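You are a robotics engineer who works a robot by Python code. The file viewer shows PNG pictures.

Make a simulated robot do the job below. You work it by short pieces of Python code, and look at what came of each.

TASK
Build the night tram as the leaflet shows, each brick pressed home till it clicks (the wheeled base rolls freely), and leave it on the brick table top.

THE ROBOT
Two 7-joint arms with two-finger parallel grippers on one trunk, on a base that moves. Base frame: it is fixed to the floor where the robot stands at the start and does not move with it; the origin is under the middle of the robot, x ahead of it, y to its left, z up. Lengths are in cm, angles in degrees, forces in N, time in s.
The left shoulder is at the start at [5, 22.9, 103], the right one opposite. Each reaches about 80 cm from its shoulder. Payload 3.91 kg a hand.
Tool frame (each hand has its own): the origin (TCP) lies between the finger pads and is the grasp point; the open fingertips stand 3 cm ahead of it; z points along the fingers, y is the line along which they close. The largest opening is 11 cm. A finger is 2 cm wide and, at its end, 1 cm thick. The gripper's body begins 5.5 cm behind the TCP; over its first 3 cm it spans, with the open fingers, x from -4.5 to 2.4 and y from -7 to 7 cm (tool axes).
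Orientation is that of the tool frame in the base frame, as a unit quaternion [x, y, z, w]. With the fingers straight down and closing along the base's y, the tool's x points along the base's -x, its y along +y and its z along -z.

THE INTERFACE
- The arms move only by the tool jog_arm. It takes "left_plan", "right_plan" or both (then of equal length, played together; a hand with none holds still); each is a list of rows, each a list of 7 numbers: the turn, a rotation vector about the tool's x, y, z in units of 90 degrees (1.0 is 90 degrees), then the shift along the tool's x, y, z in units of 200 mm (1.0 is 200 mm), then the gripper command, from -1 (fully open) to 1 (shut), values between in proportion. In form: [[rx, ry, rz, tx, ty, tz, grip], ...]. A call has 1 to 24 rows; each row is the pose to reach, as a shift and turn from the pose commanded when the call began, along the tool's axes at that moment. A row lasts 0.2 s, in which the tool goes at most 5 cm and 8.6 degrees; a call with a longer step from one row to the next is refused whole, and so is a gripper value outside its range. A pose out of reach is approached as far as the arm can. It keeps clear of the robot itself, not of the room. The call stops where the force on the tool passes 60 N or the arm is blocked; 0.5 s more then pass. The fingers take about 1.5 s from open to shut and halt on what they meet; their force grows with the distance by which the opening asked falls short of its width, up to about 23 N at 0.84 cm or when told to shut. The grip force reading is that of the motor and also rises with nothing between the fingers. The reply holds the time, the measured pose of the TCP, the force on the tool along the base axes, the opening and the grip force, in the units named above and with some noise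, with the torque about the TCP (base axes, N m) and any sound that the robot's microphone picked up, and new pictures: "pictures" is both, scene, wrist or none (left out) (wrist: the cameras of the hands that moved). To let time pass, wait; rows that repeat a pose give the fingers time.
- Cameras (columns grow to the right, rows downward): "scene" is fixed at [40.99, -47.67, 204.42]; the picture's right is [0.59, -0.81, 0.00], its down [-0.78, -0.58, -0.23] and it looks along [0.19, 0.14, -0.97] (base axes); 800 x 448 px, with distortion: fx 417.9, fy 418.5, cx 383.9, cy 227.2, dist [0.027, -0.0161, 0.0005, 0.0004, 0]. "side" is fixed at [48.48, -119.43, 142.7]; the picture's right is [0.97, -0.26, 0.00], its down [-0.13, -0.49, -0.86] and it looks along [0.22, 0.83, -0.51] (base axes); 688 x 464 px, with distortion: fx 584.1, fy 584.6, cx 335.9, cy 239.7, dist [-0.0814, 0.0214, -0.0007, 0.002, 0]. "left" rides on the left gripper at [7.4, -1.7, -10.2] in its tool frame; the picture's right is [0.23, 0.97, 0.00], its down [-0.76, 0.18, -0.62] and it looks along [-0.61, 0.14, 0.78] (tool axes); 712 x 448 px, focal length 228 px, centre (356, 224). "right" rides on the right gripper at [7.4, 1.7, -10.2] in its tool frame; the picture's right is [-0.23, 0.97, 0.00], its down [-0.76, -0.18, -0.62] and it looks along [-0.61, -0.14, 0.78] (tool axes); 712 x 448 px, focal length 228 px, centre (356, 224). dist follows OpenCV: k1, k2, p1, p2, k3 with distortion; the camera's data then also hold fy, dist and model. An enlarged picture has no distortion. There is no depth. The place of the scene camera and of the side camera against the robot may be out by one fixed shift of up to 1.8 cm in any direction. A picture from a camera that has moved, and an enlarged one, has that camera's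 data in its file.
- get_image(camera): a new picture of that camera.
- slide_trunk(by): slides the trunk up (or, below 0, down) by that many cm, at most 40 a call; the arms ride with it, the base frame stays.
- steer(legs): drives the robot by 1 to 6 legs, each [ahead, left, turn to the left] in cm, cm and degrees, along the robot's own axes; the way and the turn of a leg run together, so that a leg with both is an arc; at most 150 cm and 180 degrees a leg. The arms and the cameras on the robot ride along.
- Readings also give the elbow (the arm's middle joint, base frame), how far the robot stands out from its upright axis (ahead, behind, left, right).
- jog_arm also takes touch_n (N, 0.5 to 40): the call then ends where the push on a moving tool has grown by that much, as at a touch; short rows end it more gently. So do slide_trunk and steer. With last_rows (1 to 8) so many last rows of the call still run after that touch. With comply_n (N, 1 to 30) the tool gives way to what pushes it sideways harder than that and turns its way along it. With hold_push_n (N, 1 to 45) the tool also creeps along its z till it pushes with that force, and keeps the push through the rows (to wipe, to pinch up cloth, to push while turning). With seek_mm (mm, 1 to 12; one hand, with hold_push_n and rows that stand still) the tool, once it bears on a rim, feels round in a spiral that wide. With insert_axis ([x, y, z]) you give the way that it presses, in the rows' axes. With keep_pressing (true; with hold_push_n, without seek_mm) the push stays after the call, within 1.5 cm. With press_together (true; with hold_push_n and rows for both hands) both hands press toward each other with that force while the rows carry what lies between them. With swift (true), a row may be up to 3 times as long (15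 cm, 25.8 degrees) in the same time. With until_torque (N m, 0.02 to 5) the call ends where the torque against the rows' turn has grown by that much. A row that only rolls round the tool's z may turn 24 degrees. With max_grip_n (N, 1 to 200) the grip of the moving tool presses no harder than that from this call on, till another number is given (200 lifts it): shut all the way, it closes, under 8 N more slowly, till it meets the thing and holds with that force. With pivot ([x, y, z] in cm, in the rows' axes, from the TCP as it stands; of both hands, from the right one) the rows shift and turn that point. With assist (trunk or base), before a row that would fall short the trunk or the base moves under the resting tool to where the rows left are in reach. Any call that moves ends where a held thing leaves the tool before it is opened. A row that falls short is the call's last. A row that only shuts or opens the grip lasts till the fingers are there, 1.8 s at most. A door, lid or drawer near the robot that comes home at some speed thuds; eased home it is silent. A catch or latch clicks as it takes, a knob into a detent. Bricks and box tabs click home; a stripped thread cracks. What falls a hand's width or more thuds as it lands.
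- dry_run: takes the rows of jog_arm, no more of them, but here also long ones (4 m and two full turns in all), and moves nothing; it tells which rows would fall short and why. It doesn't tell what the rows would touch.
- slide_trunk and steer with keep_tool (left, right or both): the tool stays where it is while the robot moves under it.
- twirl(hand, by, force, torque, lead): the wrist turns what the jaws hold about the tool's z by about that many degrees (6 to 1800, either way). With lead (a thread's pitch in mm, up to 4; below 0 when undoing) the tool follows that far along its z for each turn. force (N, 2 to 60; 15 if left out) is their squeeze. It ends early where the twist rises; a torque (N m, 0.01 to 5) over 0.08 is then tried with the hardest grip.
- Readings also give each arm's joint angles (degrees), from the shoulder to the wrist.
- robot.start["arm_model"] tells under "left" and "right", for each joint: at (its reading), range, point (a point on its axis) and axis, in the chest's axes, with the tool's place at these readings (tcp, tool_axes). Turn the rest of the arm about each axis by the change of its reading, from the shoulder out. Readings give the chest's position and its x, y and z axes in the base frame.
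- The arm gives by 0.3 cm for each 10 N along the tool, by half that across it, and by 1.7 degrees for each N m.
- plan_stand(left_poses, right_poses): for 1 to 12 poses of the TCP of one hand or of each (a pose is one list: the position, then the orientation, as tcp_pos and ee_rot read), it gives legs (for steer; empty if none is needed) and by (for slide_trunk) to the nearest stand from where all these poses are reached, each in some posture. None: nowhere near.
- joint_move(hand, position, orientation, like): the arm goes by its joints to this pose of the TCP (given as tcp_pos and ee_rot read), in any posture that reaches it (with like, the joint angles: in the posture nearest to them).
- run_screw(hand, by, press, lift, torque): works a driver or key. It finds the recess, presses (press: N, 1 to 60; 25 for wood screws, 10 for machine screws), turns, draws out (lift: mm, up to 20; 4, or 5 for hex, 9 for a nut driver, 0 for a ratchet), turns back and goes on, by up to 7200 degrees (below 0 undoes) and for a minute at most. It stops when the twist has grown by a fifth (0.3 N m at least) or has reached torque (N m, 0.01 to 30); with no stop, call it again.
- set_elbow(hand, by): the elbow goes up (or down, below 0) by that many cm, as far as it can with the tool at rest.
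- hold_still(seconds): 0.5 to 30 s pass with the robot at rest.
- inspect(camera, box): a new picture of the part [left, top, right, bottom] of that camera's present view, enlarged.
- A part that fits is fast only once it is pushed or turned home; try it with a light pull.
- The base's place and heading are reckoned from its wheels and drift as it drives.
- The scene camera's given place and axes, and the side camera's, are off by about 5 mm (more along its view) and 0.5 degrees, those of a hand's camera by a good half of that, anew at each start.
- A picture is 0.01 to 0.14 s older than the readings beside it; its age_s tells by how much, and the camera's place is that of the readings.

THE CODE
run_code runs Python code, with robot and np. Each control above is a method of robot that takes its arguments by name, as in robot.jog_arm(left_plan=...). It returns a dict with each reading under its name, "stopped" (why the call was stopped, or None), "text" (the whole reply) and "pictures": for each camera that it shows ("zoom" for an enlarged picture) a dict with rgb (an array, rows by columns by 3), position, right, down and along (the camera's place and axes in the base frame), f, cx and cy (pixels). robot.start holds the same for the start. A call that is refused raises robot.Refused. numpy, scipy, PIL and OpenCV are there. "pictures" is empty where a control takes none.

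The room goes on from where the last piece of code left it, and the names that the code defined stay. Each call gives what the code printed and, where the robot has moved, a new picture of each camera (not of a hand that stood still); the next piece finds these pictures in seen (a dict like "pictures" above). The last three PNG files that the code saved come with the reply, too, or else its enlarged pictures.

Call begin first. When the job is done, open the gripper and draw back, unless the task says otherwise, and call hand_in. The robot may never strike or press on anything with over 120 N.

Request:
begin()

```text
The code runs in /workdir/runs/start0.
time: 0.0
left_tcp_pos: [49.51, 14.87, 113.74]
left_ee_rot: [0.0, 1.0, 0.0, 0.001]
left_contact_force: [-0.2, 0.0, -0.3]
left_wrist_torque: [0.01, -0.02, 0.0]
left_grip_width: 11.0
left_finger_force: 0.0
left_joint angles: [123.6, 22.2, -89.7, 62.5, -66.9, 115.2, -134.4]
left_elbow: [29.53, 32.95, 119.43]
right_tcp_pos: [47.05, -22.31, 103.26]
right_ee_rot: [0.0, 1.0, 0.0, 0.001]
right_contact_force: [0.7, 0.6, -0.6]
right_wrist_torque: [-0.01, 0.0, -0.02]
right_grip_width: 11.03
right_finger_force: 0.0
right_joint angles: [102.9, 41.6, -73.3, 89.2, -79.7, 115.2, -128.7]
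right_elbow: [28.87, -41.87, 109.17]
trunk travel left (down, up): [-25.0, 25.3]
robot x, y, heading: [0.45, -0.27, -0.0]
stands out: [54.4, 29.5, 39.0, 49.1]
chest position: [-0.06, -0.01, 102.97]
chest axes: [[1.0, 0.0, 0.0], [0.0, 1.0, 0.0], [0.0, 0.0, 1.0]]
at 0 s; pictures: scene, right, left, side
```

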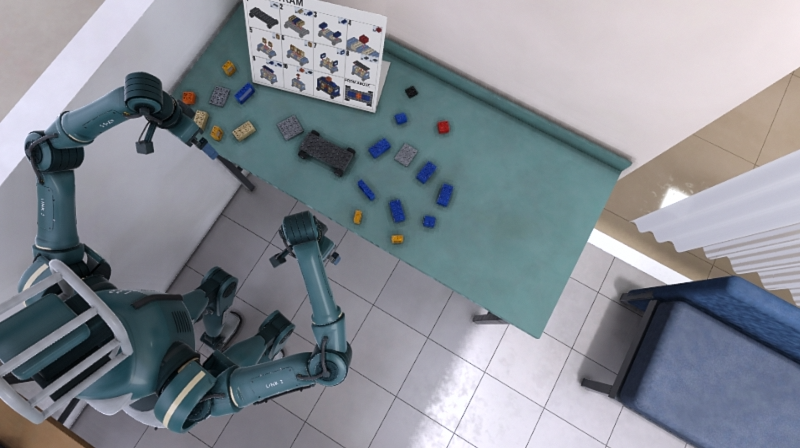

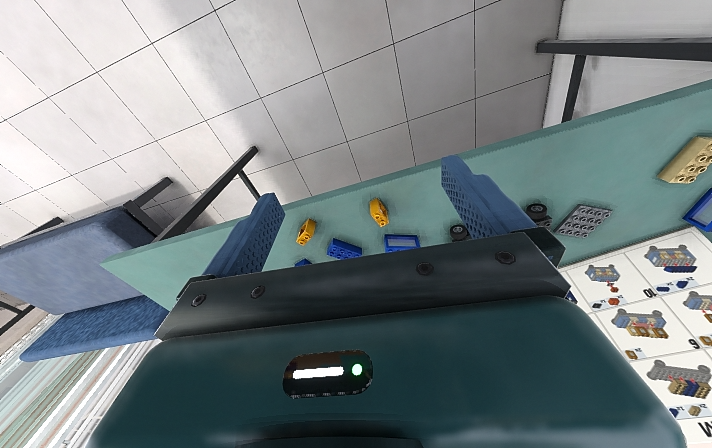

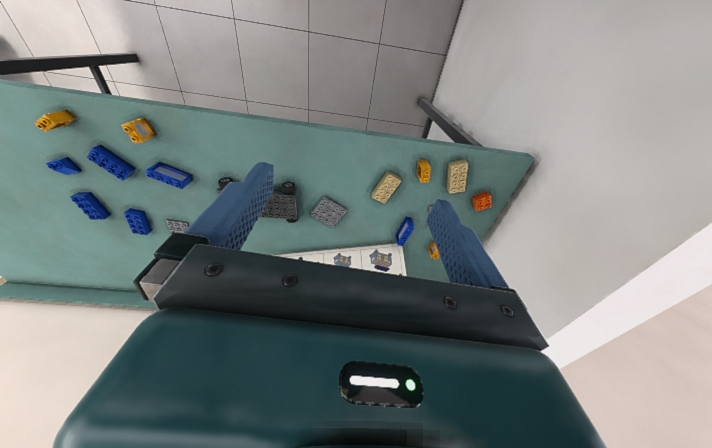

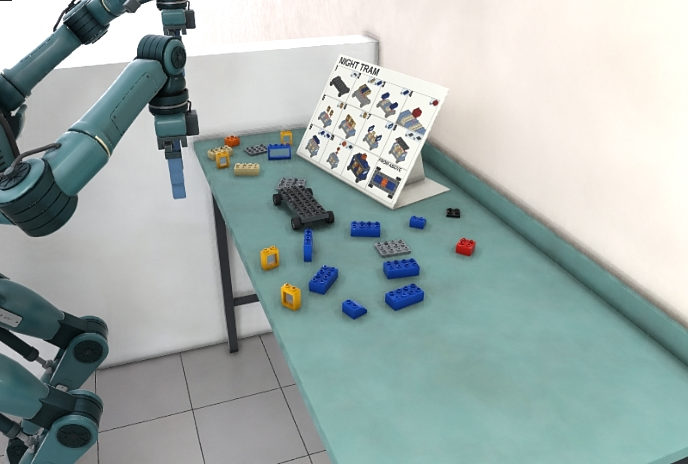

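```python
from PIL import Image
import cv2
def save(p,name,scale=1):
    im=Image.fromarray(p['rgb'] if isinstance(p,dict) else p)
    if scale!=1: im=im.resize((int(im.width*scale),int(im.height*scale)),Image.LANCZOS)
    im.save(name)
r=robot.inspect(camera='scene',box=[235,0,395,120])
z=r['pictures']['zoom']; print(z['rgb'].shape,{k:v for k,v in z.items() if k!='rgb'})
save(z,'a.png')
r=robot.inspect(camera='side',box=[290,45,460,215])
z=r['pictures']['zoom']; print(z['rgb'].shape)
save(z,'b.png')
print(robot.start.keys())
print(robot.start['arm_model'])
```

```text
(448, 800, 3) {'position': array([ 40.99, -47.67, 204.42]), 'right': array([ 0.5916, -0.8062,  0.    ]), 'down': array([-0.784 , -0.5753, -0.2332]), 'along': array([ 0.188 ,  0.138 , -0.9724]), 'f': 1574.6, 'cx': 658.5, 'cy': 849.7, 'age_s': 0.046}
(459, 688, 3)
dict_keys(['stopped', 'text', 'time', 'left_tcp_pos', 'left_ee_rot', 'left_contact_force', 'left_wrist_torque', 'left_grip_width', 'left_finger_force', 'left_joint angles', 'left_elbow', 'right_tcp_pos', 'right_ee_rot', 'right_contact_force', 'right_wrist_torque', 'right_grip_width', 'right_finger_force', 'right_joint angles', 'right_elbow', 'trunk travel left (down, up)', 'robot x, y, heading', 'stands out', 'chest position', 'chest axes', 'pictures', 'arm_model'])
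{'left': {'at': [123.59, 22.21, -89.72, 62.48, -66.89, 115.16, -134.39], 'range': [[-66.0, 170.0], [-23.0, 147.0], [-147.0, 147.0], [2.0, 144.0], [-164.0, 164.0], [-115.0, 115.0], [-172.0, 172.0]], 'point': [[5.0, 16.46, 0.0], [5.0, 22.9, 0.0], [12.17, 26.41, 4.76], [29.53, 32.76, 16.3], [36.69, 28.09, 21.1], [49.61, 14.9, 29.78], [49.61, 14.9, 24.28]], 'axis': [[0.0, -1.0, 0.0], [-0.5532, 0.0, 0.8331], [-0.7713, -0.3779, -0.5121], [0.5547, -0.0045, -0.832], [-0.6332, 0.6464, -0.4256], [0.7142, 0.7, 0.0005], [-0.0007, 0.0, 1.0]], 'slides': [False, False, False, False, False, False, False], 'tcp': [49.62, 14.9, 10.78], 'tool_axes': [[-1.0, -0.0006, -0.0007], [-0.0006, 1.0, 0.0], [0.0007, 0.0, -1.0]]}, 'right': {'at': [102.95, 41.65, -73.29, 89.17, -79.74, 115.16, -128.75], 'range': [[-66.0, 170.0], [-23.0, 147.0], [-147.0, 147.0], [2.0, 144.0], [-164.0, 164.0], [-115.0, 115.0], [-172.0, 172.0]], 'point': [[5.0, -16.46, 0.0], [5.0, -22.9, 0.0], [11.77, -29.08, 1.56], [28.69, -42.07, 6.04], [35.56, -36.64, 10.44], [47.12, -22.24, 19.12], [47.12, -22.24, 13.62]], 'axis': [[0.0, -1.0, 0.0], [0.2241, 0.0, -0.9746], [0.7282, -0.6646, 0.1674], [-0.4008, -0.2149, 0.8906], [0.5664, 0.7059, 0.4252], [-0.78, 0.6258, 0.0], [0.0, 0.0, -1.0]], 'slides': [False, False, False, False, False, False, False], 'tcp': [47.12, -22.24, 0.12], 'tool_axes': [[-1.0, -0.0001, 0.0], [-0.0001, 1.0, 0.0], [0.0, 0.0, -1.0]]}}
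at 0 s; pictures: a.png, b.png
```

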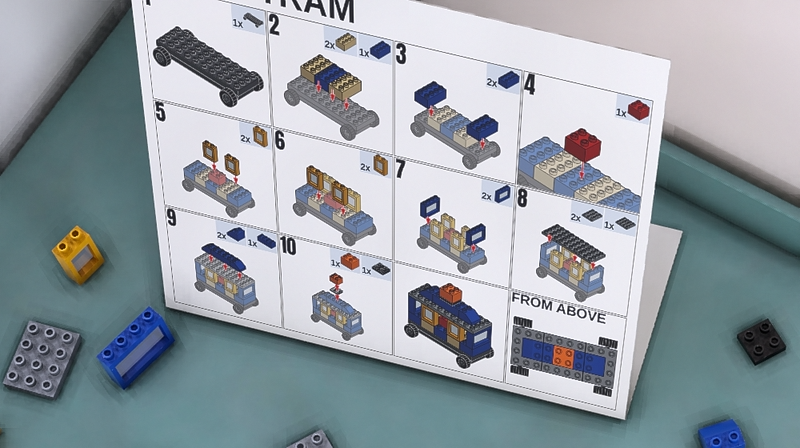

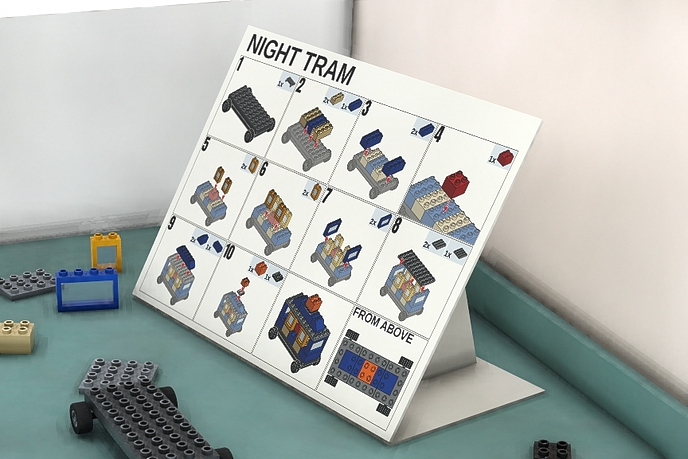

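```python
def zoom(cam,box,name=None,scale=1):
    z=robot.inspect(camera=cam,box=list(box))['pictures']['zoom']
    if name: save(z,name,scale)
    return z
zoom('scene',[243,0,318,42],'a.png',1.5)
zoom('scene',[313,8,388,58],'b.png',1.5)
zoom('scene',[243,25,318,70],'c.png',1.5)
```

```text
at 0 s; pictures: a.png, b.png, c.png
```

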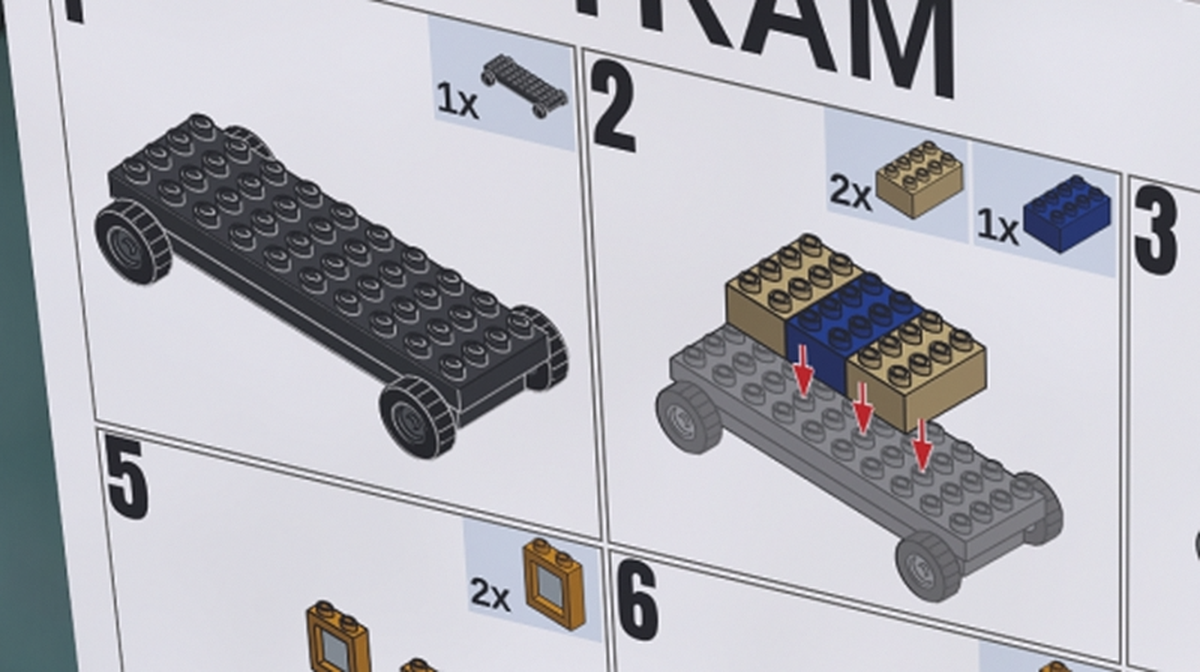

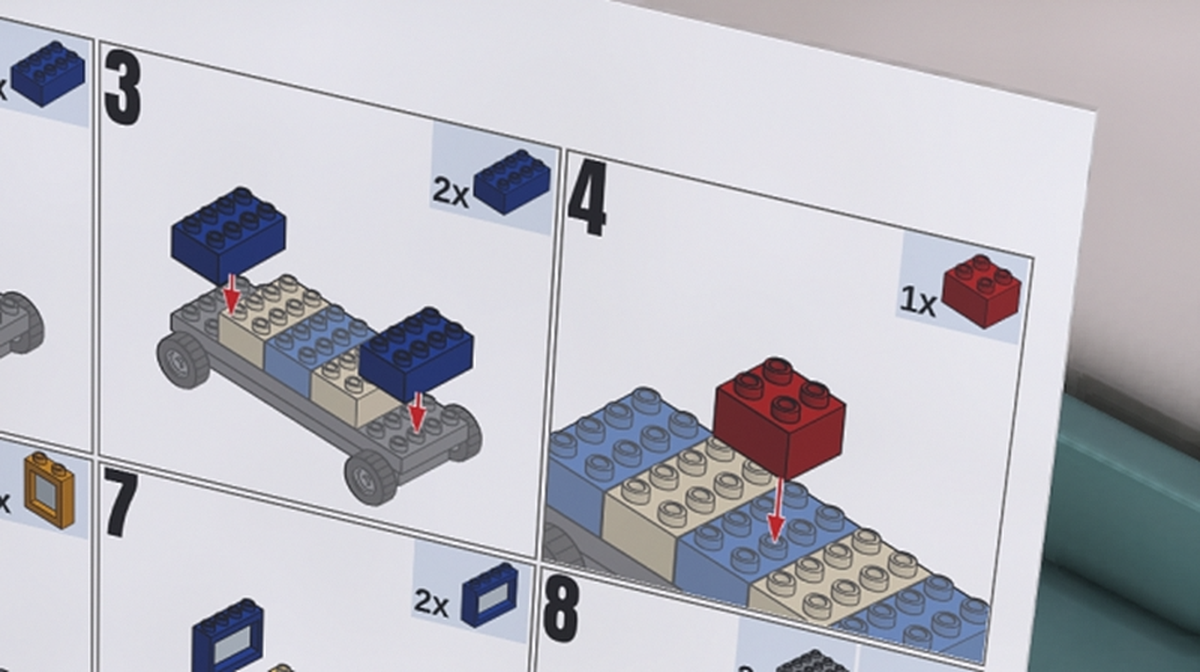

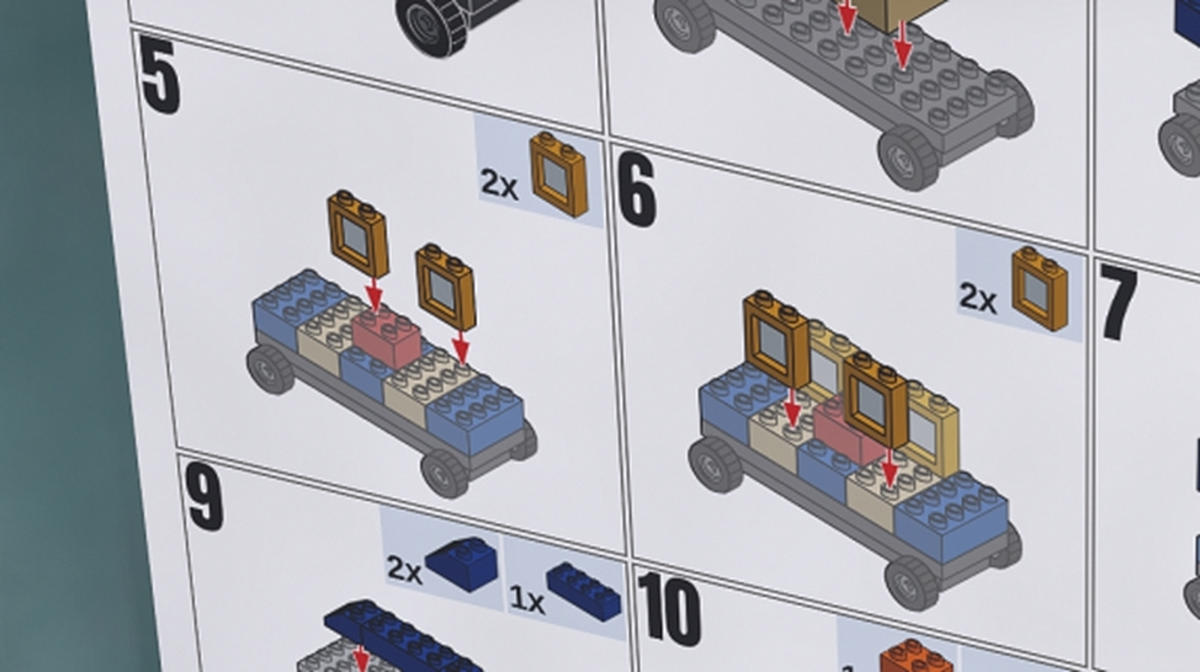

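```python
zoom('scene',[312,42,382,86],'a.png',1.5)
zoom('scene',[248,52,318,98],'b.png',1.5)
zoom('scene',[310,70,380,114],'c.png',1.5)
```

```text
at 0 s; pictures: a.png, b.png, c.png
```

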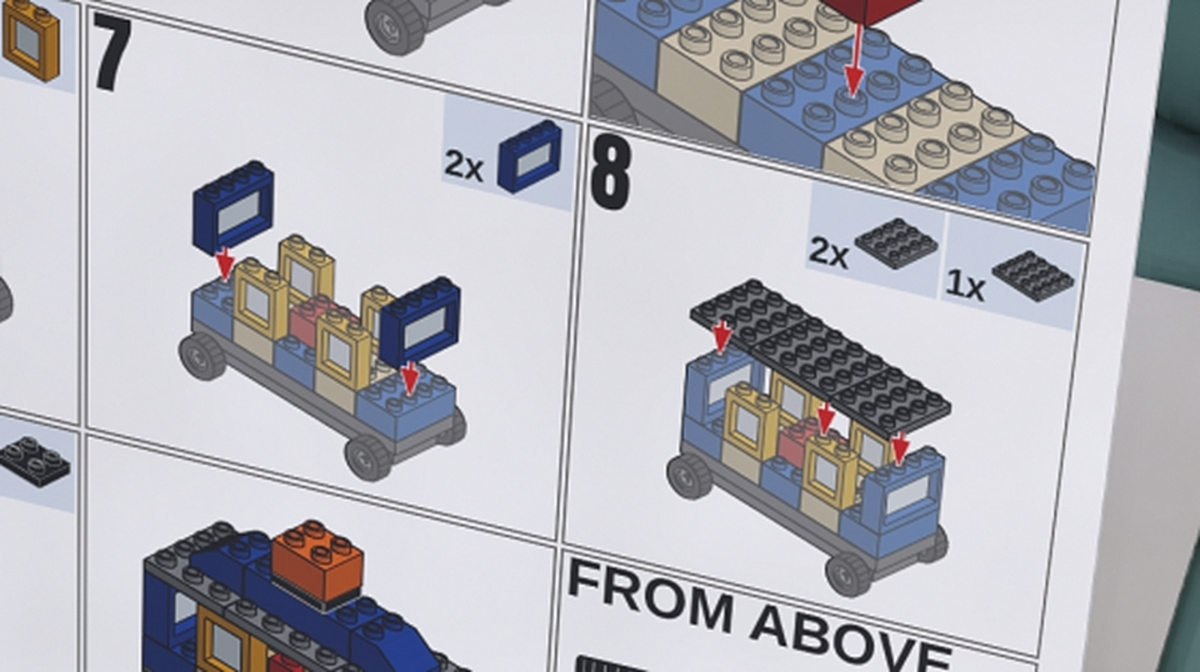

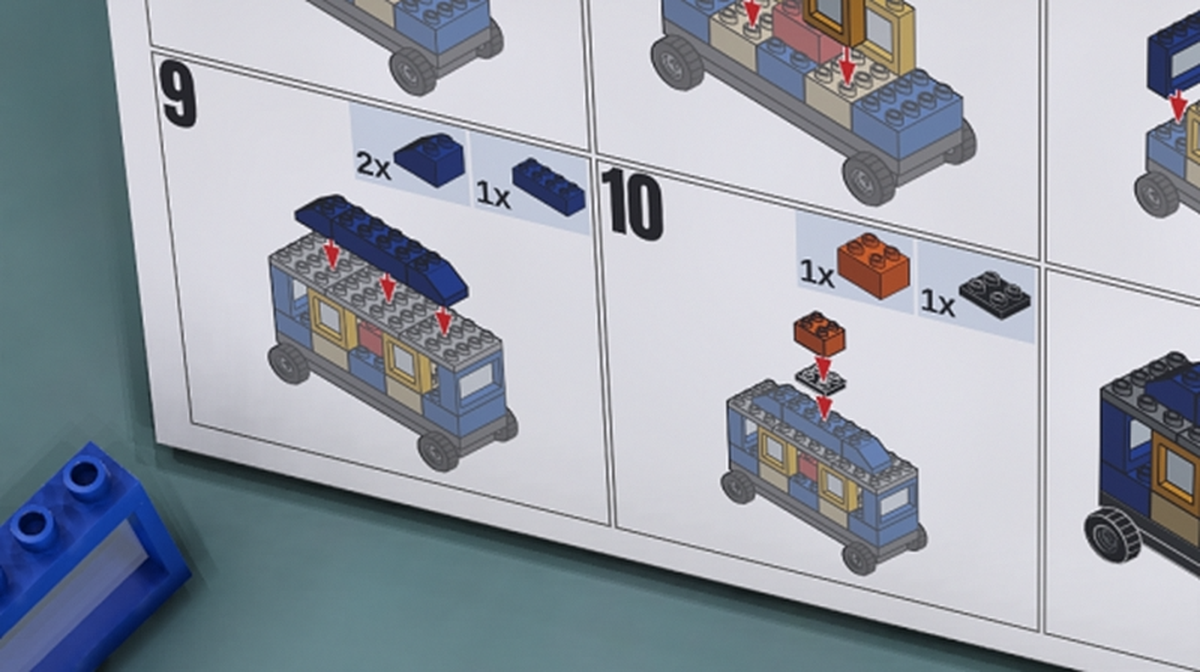

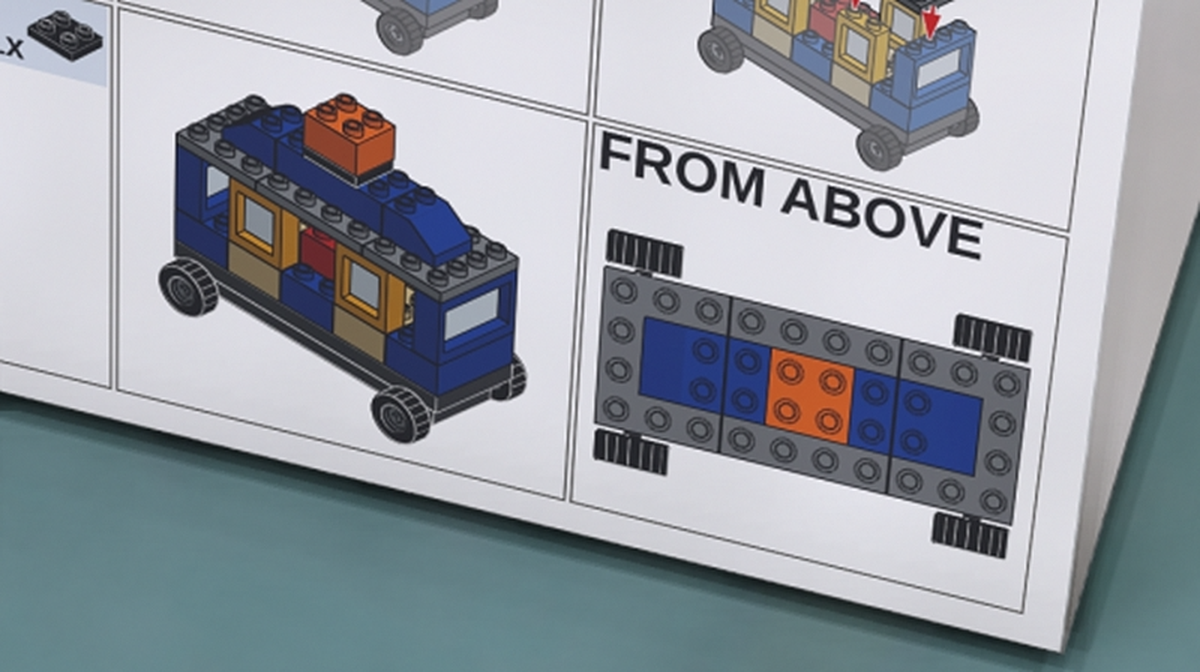

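```python
zoom('scene',[165,50,325,160],'a.png',1.5)
zoom('scene',[270,100,430,190],'b.png',1.5)
zoom('scene',[330,140,490,260],'c.png',1.5)
```

```text
at 0 s; pictures: a.png, b.png, c.png
```

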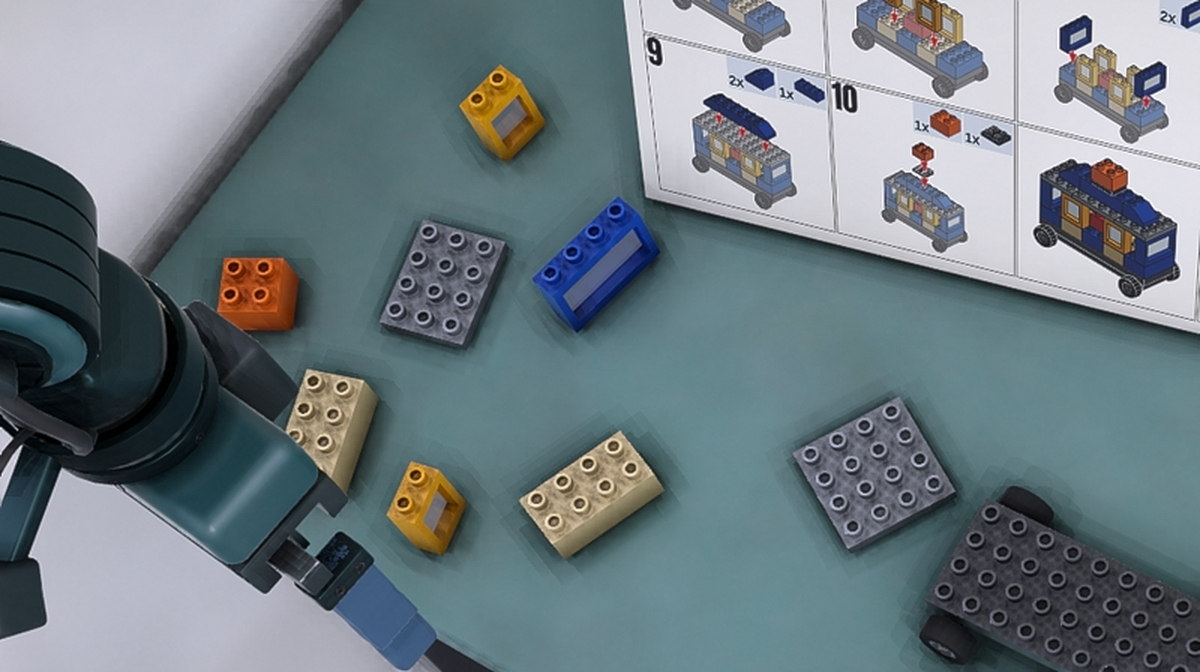

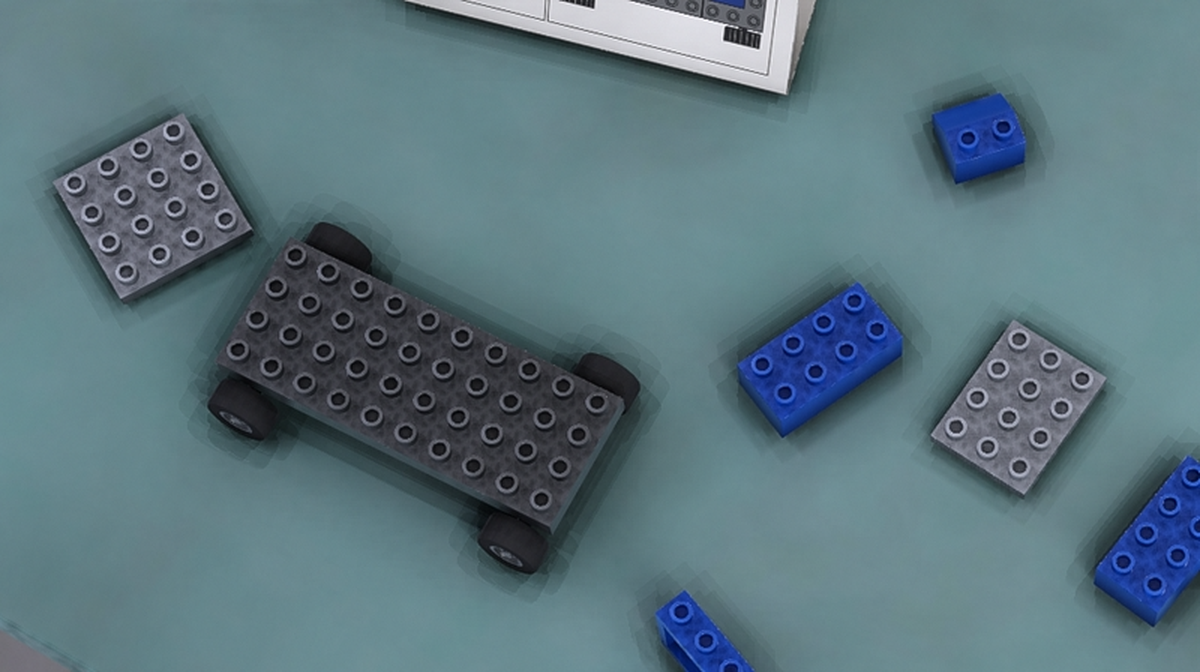

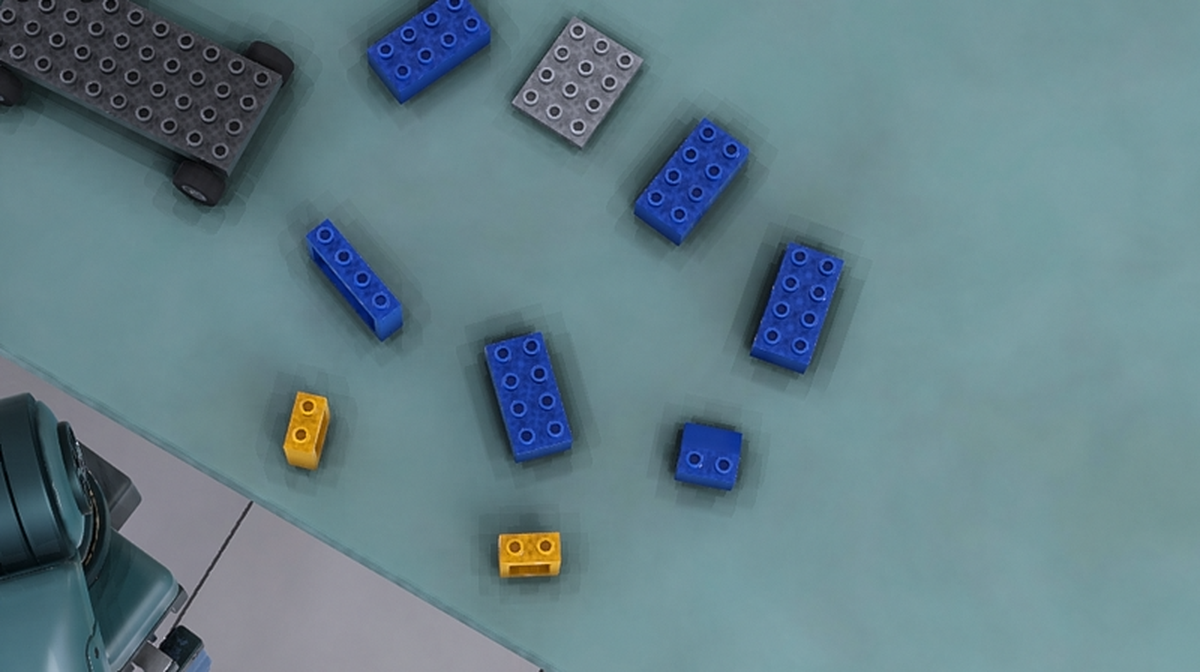

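```python
from scipy.spatial.transform import Rotation as Rot
from scipy.optimize import least_squares
np.set_printoptions(precision=3,suppress=True,linewidth=160)
def ray(p,u,v):
    if 'dist' in p and p['dist'] is not None and np.any(np.array(p['dist'])!=0):
        K=np.array([[p['f'],0,p['cx']],[0,p.get('fy',p['f']),p['cy']],[0,0,1.]])
        x,y=cv2.undistortPoints(np.array([[[u,v]]],float),K,np.array(p['dist'],float))[0,0]
    else:
        x=(u-p['cx'])/p['f']; y=(v-p['cy'])/p.get('fy',p['f'])
    d=np.array(p['along'])+x*np.array(p['right'])+y*np.array(p['down'])
    return np.array(p['position'],float),d/np.linalg.norm(d)
def onz(p,u,v,z):
    o,d=ray(p,u,v); return o+d*(z-o[2])/d[2]
def proj(p,X):
    X=np.atleast_2d(X)-np.array(p['position'])
    z=X@np.array(p['along']); x=X@np.array(p['right'])/z; y=X@np.array(p['down'])/z
    if 'dist' in p and p['dist'] is not None:
        k1,k2,p1,p2,k3=p['dist']; r2=x*x+y*y; s=1+k1*r2+k2*r2*r2+k3*r2**3
        x,y=x*s+2*p1*x*y+p2*(r2+2*x*x), y*s+p1*(r2+2*y*y)+2*p2*x*y
    return np.stack([p['cx']+p['f']*x,p['cy']+p.get('fy',p['f'])*y],1)
def tri(obs):
    A=np.zeros((3,3));b=np.zeros(3)
    rs=[ray(*o) for o in obs]
    for o,d in rs:
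        M=np.eye(3)-np.outer(d,d);A+=M;b+=M@o
    X=np.linalg.solve(A,b)
    return X,[np.linalg.norm(np.cross(X-o,d)) for o,d in rs]
zs=zoom('scene',[285,120,375,180],'a.png')
zd=zoom('side',[260,170,350,235],'b.png')
zd2=zoom('side',[250,200,480,330],'c.png',1.5)
for k,v in robot.start['pictures'].items(): print(k,{a:b for a,b in v.items() if a!='rgb'})
print({a:b for a,b in zs.items() if a!='rgb'})
```

```text
scene {'position': array([ 40.99, -47.67, 204.42]), 'right': array([ 0.592, -0.806,  0.   ]), 'down': array([-0.784, -0.575, -0.233]), 'along': array([ 0.188,  0.138, -0.972]), 'f': 417.9, 'cx': 383.9, 'cy': 227.2, 'fy': 418.5, 'dist': array([ 0.027, -0.016,  0.001,  0.   ,  0.   ]), 'model': 'radial', 'age_s': 0.046}
right {'position': array([ 39.82, -20.61, 113.31]), 'right': array([0.228, 0.974, 0.001]), 'down': array([ 0.762, -0.178,  0.623]), 'along': array([ 0.607, -0.141, -0.782]), 'f': 228.2, 'cx': 356.0, 'cy': 224.0, 'age_s': 0.027}
left {'position': array([ 42.2 ,  13.11, 124.07]), 'right': array([-0.227,  0.974, -0.001]), 'down': array([0.76 , 0.178, 0.625]), 'along': array([ 0.609,  0.141, -0.781]), 'f': 228.2, 'cx': 356.0, 'cy': 224.0, 'age_s': 0.022}
side {'position': array([  48.48, -119.43,  142.7 ]), 'right': array([ 0.966, -0.259,  0.   ]), 'down': array([-0.131, -0.489, -0.862]), 'along': array([ 0.224,  0.833, -0.506]), 'f': 584.1, 'cx': 335.9, 'cy': 239.7, 'fy': 584.6, 'dist': array([-0.081,  0.021, -0.001,  0.002,  0.   ]), 'model': 'radial', 'age_s': 0.047}
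{'position': array([ 40.99, -47.67, 204.42]), 'right': array([ 0.592, -0.806,  0.   ]), 'down': array([-0.784, -0.575, -0.233]), 'along': array([ 0.188,  0.138, -0.972]), 'f': 3131.5, 'cx': 803.5, 'cy': 800.9, 'age_s': 0.046}
at 0 s; pictures: a.png, b.png, c.png
```

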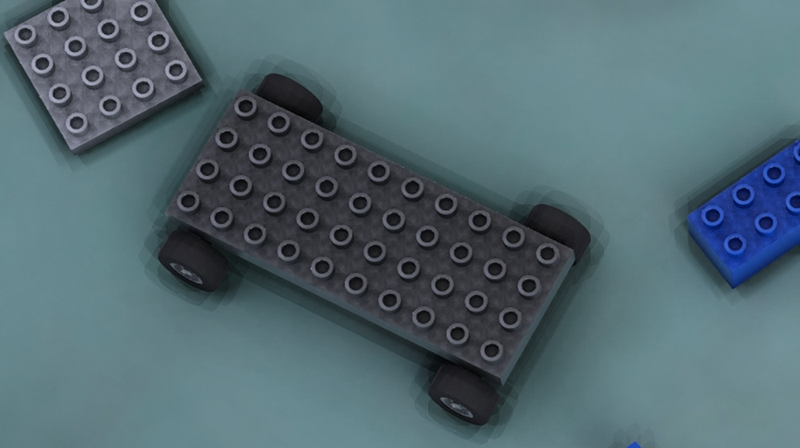

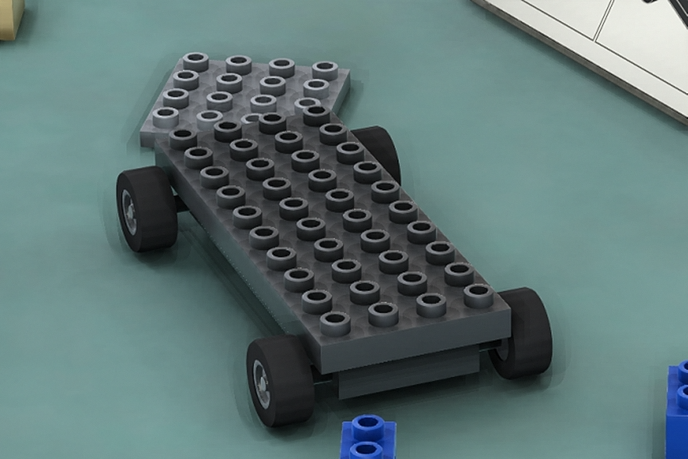

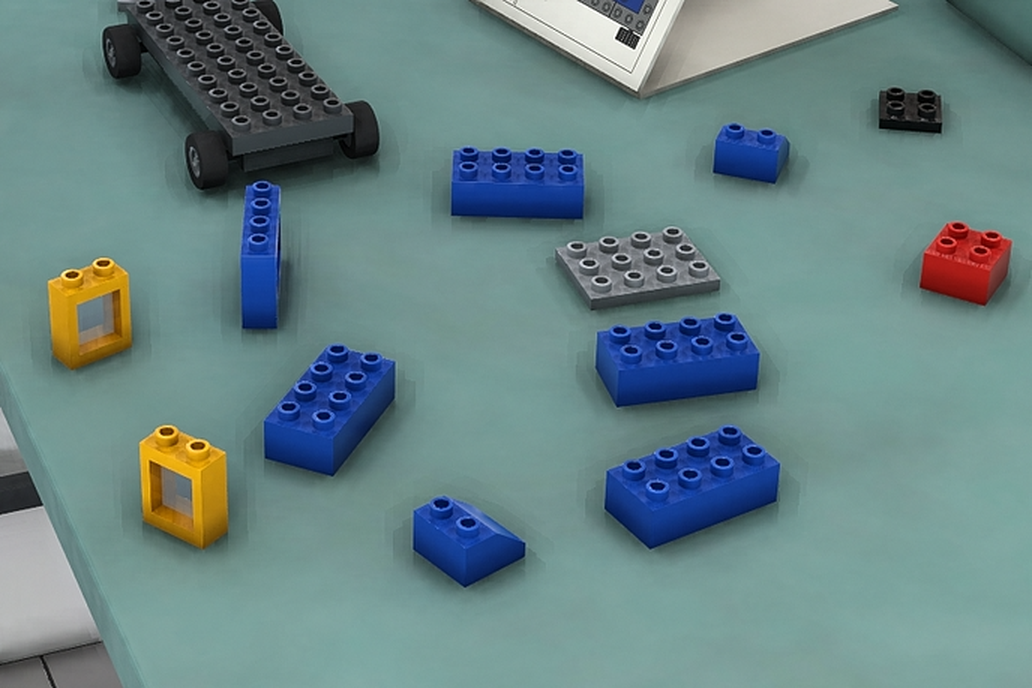

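```python
pairs=[((187,201),(181,133)),((245,105),(315,110)),((547,252),(479,291)),((491,350),(335,318))]
P=[]
for a,b in pairs:
    X,e=tri([(zs,*a),(zd,*b)]);P.append(X);print(X,e)
P=np.array(P)
print(np.linalg.norm(P[1]-P[0])/3,np.linalg.norm(P[2]-P[1])/9,np.linalg.norm(P[3]-P[2])/3,np.linalg.norm(P[0]-P[3])/9)
S=robot.start['pictures']['scene']
for n,(u,v) in dict(tl=(168,94),tr=(540,339),br=(620,172),leafL=(251,82),leafR=(376,112),leafback=(390,63)).items():
    print(n,onz(S,u,v,P[:,2].mean()-3.5))
```

```text
[69.349  5.626 82.862] [np.float64(0.6752078085107321), np.float64(0.6752078085107289)]
[74.179  6.438 82.783] [np.float64(0.7063388953231928), np.float64(0.7063388953231655)]
[76.427 -7.824 82.707] [np.float64(0.7236009215428714), np.float64(0.7236009215428897)]
[71.593 -8.643 82.814] [np.float64(0.7031946452495884), np.float64(0.7031946452495889)]
1.6329567619020107 1.6043045363170332 1.6348253650458997 1.604990885071252
tl [59.417 54.49  79.291]
tr [ 65.126 -85.683  79.291]
br [123.685 -79.366  79.291]
leafL [79.086 35.398 79.291]
leafR [95.033 -4.777 79.291]
leafback [112.444   2.218  79.291]
at 0 s; pictures: none, as the robot has not moved
```

```python
def rectify(p,c,z,hx,hy,res,yaw=0):
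    # top view: up = local +x, left = local +y
    nx=int(2*hx*res);ny=int(2*hy*res)
    a=hx-(np.arange(nx)+.5)/res; b=hy-(np.arange(ny)+.5)/res
    A,B=np.meshgrid(a,b,indexing='ij')
    cs,sn=np.cos(np.radians(yaw)),np.sin(np.radians(yaw))
    X=np.stack([c[0]+cs*A-sn*B,c[1]+sn*A+cs*B,np.full_like(A,z)],-1).reshape(-1,3)
    uv=proj(p,X).reshape(nx,ny,2).astype(np.float32)
    return cv2.remap(p['rgb'],uv[...,0],uv[...,1],cv2.INTER_LINEAR)
def mapimg(ps,c,z,hx,hy,res):
    im=None
    for p in ps:
        i=rectify(p,c,z,hx,hy,res)
        if im is None: im=i
        else:
            m=cv2.erode((i.sum(2)>0).astype(np.uint8),np.ones((5,5)))>0; im[m]=i[m]
    im=np.ascontiguousarray(im)
    for x in range(int(np.ceil((c[0]-hx)/10))*10,int(c[0]+hx)+1,10):
        r=int((c[0]+hx-x)*res); cv2.line(im,(0,r),(im.shape[1],r),(255,255,255),1); cv2.putText(im,str(x),(2,r-2),0,.5,(255,0,0),1)
    for y in range(int(np.ceil((c[1]-hy)/10))*10,int(c[1]+hy)+1,10):
        r=int((c[1]+hy-y)*res); cv2.line(im,(r,0),(r,im.shape[0]),(255,255,255),1); cv2.putText(im,str(y),(r+2,12),0,.5,(255,0,0),1)
    return im
Z0=[zoom('scene',b) for b in ([160,40,320,150],[270,70,430,190],[330,140,490,260],[350,60,510,170])]
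save(mapimg([S]+Z0,(85,5),81.0,30,55,13),'a.png')
zoom('side',[150,20,400,200],'b.png',1.5)
zoom('side',[195,120,305,190],'c.png',1.5)
```

```text
at 0 s; pictures: a.png, b.png, c.png
```

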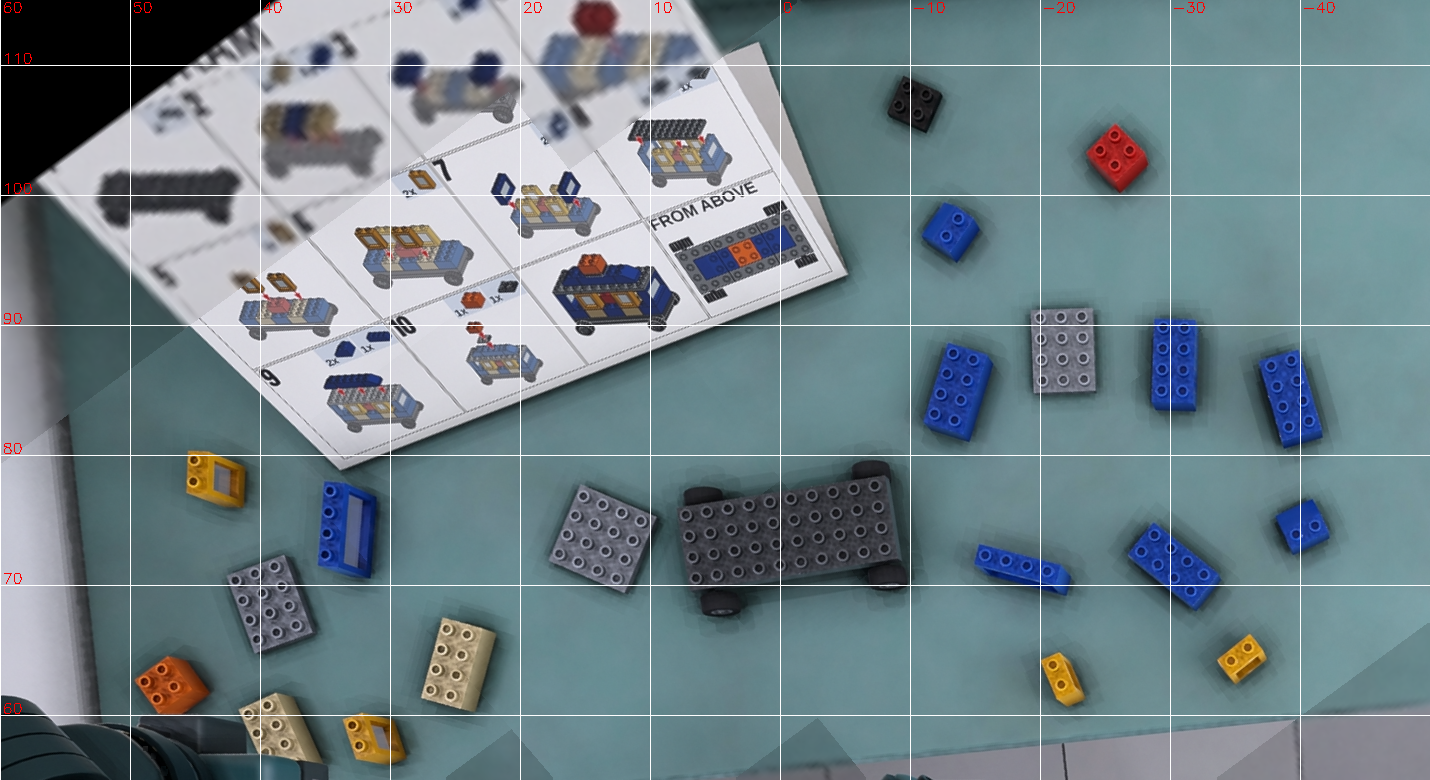

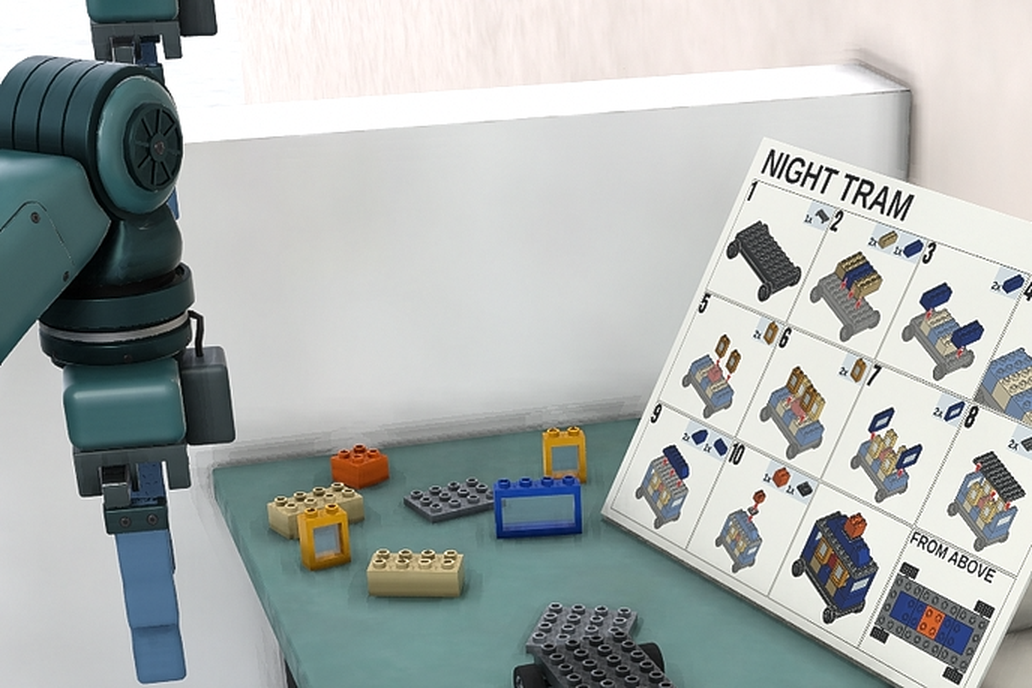

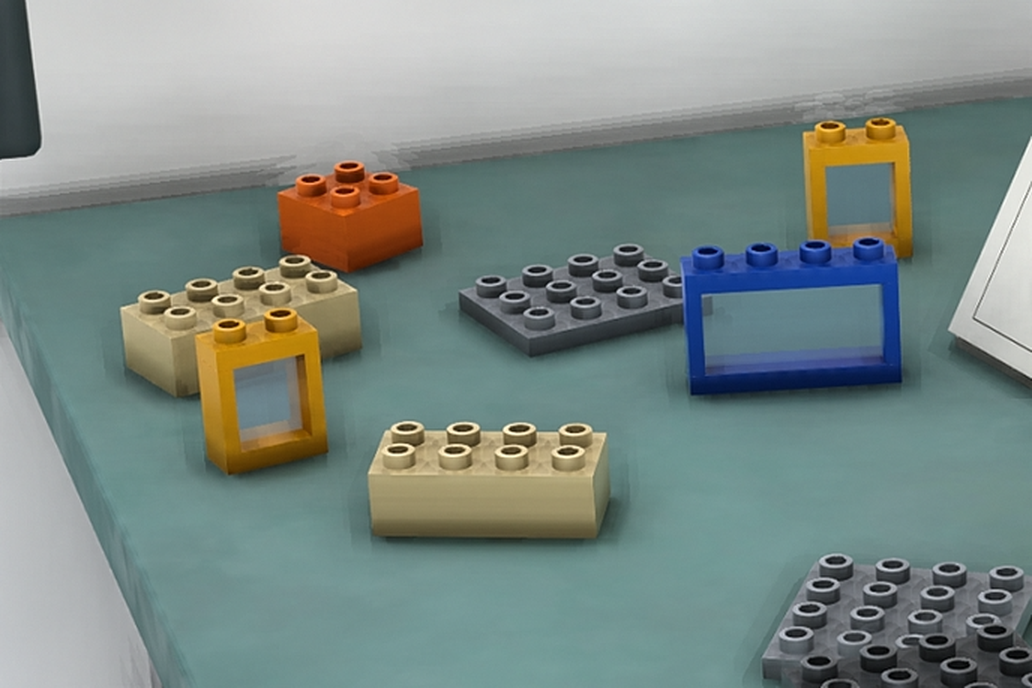

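```python
R0=Rot.from_quat([0,1,0,0])
def RY(psi): return Rot.from_euler('z',psi,degrees=True)*R0
def pose(x,y,z,psi): return [x,y,z]+list(RY(psi).as_quat())
def ps(**k):
    try:
        r=robot.plan_stand(**k); print(r['text'])
    except Exception as e: print('ERR',e)
ps(left_poses=[pose(73,-1,86,99),pose(73,-1,100,99),pose(62,46,83,90),pose(78,43,85,90)],right_poses=[pose(73,-1,86,-81),pose(73,-1,100,-81),pose(87,-30,83,-90),pose(85,-39,83,-80)])
ps(right_poses=[pose(107,-10,83,-110),pose(103,-26,83,-45)])
ps(right_poses=[pose(103,-26,83,-45)])
SD=robot.start['pictures']['side']
for n,a,b in [('leaf BL',(251,82),(296,145)),('leaf BR',(376,112),(392,209)),('leaf TR',(387,16),(449,89)),('table FL',(168,94),(193,138))]:
    print(n,tri([(S,*a),(SD,*b)]))
print(robot.start['text'])
```

```text
legs: [[37.5, 0.0, 0.0]]
by: 0.0
legs: [[37.5, -15.0, 0.0], [0.0, 0.0, 60.0]]
by: -10.0
legs: [[37.5, -7.5, 0.0], [0.0, 0.0, 30.0]]
by: 0.0
leaf BL (array([77.937, 33.209, 82.577]), [np.float64(0.14330265119992597), np.float64(0.1433026511999122)])
leaf BR (array([93.887, -4.805, 79.522]), [np.float64(0.9764036020144853), np.float64(0.9764036020145161)])
leaf TR (array([108.13 ,   1.085, 105.441]), [np.float64(0.5803094324169968), np.float64(0.5803094324170008)])
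table FL (array([54.393, 51.295, 81.955]), [np.float64(4.597140747330254), np.float64(4.597140747330254)])
time: 0.0
left_tcp_pos: [49.51, 14.87, 113.74]
left_ee_rot: [0.0, 1.0, 0.0, 0.001]
left_contact_force: [-0.2, 0.0, -0.3]
left_wrist_torque: [0.01, -0.02, 0.0]
left_grip_width: 11.0
left_finger_force: 0.0
left_joint angles: [123.6, 22.2, -89.7, 62.5, -66.9, 115.2, -134.4]
left_elbow: [29.53, 32.95, 119.43]
right_tcp_pos: [47.05, -22.31, 103.26]
right_ee_rot: [0.0, 1.0, 0.0, 0.001]
right_contact_force: [0.7, 0.6, -0.6]
right_wrist_torque: [-0.01, 0.0, -0.02]
right_grip_width: 11.03
right_finger_force: 0.0
right_joint angles: [102.9, 41.6, -73.3, 89.2, -79.7, 115.2, -128.7]
right_elbow: [28.87, -41.87, 109.17]
trunk travel left (down, up): [-25.0, 25.3]
robot x, y, heading: [0.45, -0.27, -0.0]
stands out: [54.4, 29.5, 39.0, 49.1]
chest position: [-0.06, -0.01, 102.97]
chest axes: [[1.0, 0.0, 0.0], [0.0, 1.0, 0.0], [0.0, 0.0, 1.0]]
at 0 s; pictures: scene, side
```

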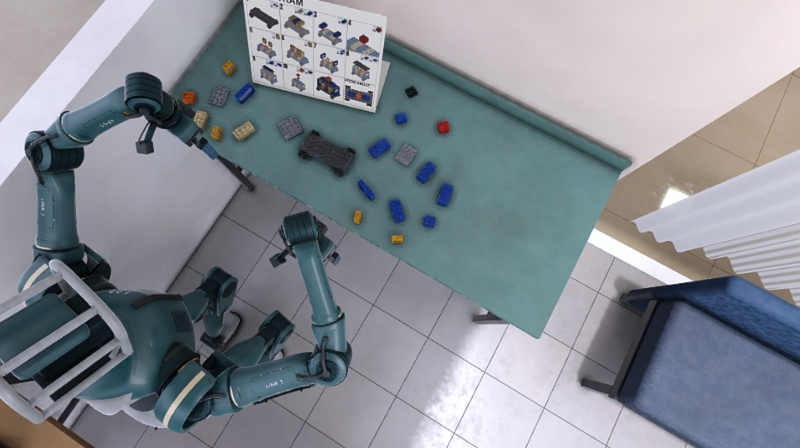

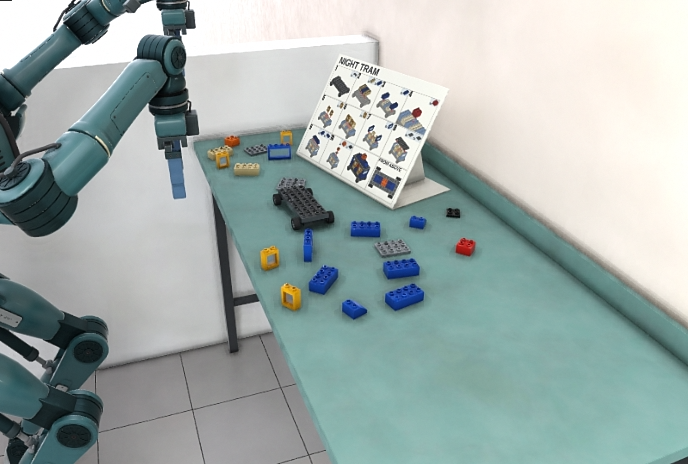

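```python
ST=dict(robot.start)
def upd(r):
    for k,v in r.items():
        if k!='pictures': ST[k]=v
    return r
r=upd(robot.slide_trunk(by=8)); print(r['stopped'])
r=upd(robot.steer(legs=[[33,0,0]])); print(r['text'])
```

```text
None
time: 4.0
left_tcp_pos: [82.18, 15.04, 121.79]
left_ee_rot: [0.001, 1.0, 0.0, 0.001]
left_contact_force: [0.4, -0.1, 0.6]
left_wrist_torque: [-0.03, -0.01, 0.01]
left_grip_width: 11.0
left_finger_force: 0.0
left_joint angles: [123.7, 22.2, -89.9, 62.5, -66.8, 115.1, -134.5]
left_elbow: [62.09, 32.92, 127.28]
right_tcp_pos: [79.46, -22.29, 111.0]
right_ee_rot: [0.001, 1.0, 0.0, 0.001]
right_contact_force: [0.8, 1.2, -0.2]
right_wrist_torque: [0.0, -0.03, 0.0]
right_grip_width: 11.03
right_finger_force: 0.0
right_joint angles: [102.9, 41.7, -73.2, 89.2, -79.8, 115.1, -128.7]
right_elbow: [61.07, -41.91, 116.81]
trunk travel left (down, up): [-33.0, 17.3]
robot x, y, heading: [32.67, -0.2, -0.4]
stands out: [54.5, 29.5, 39.0, 49.1]
chest position: [32.43, 0.07, 110.96]
chest axes: [[1.0, -0.0029, -0.0002], [0.0029, 1.0, 0.0], [0.0002, 0.0, 1.0]]
at 4 s; pictures: scene, right, left, side
```

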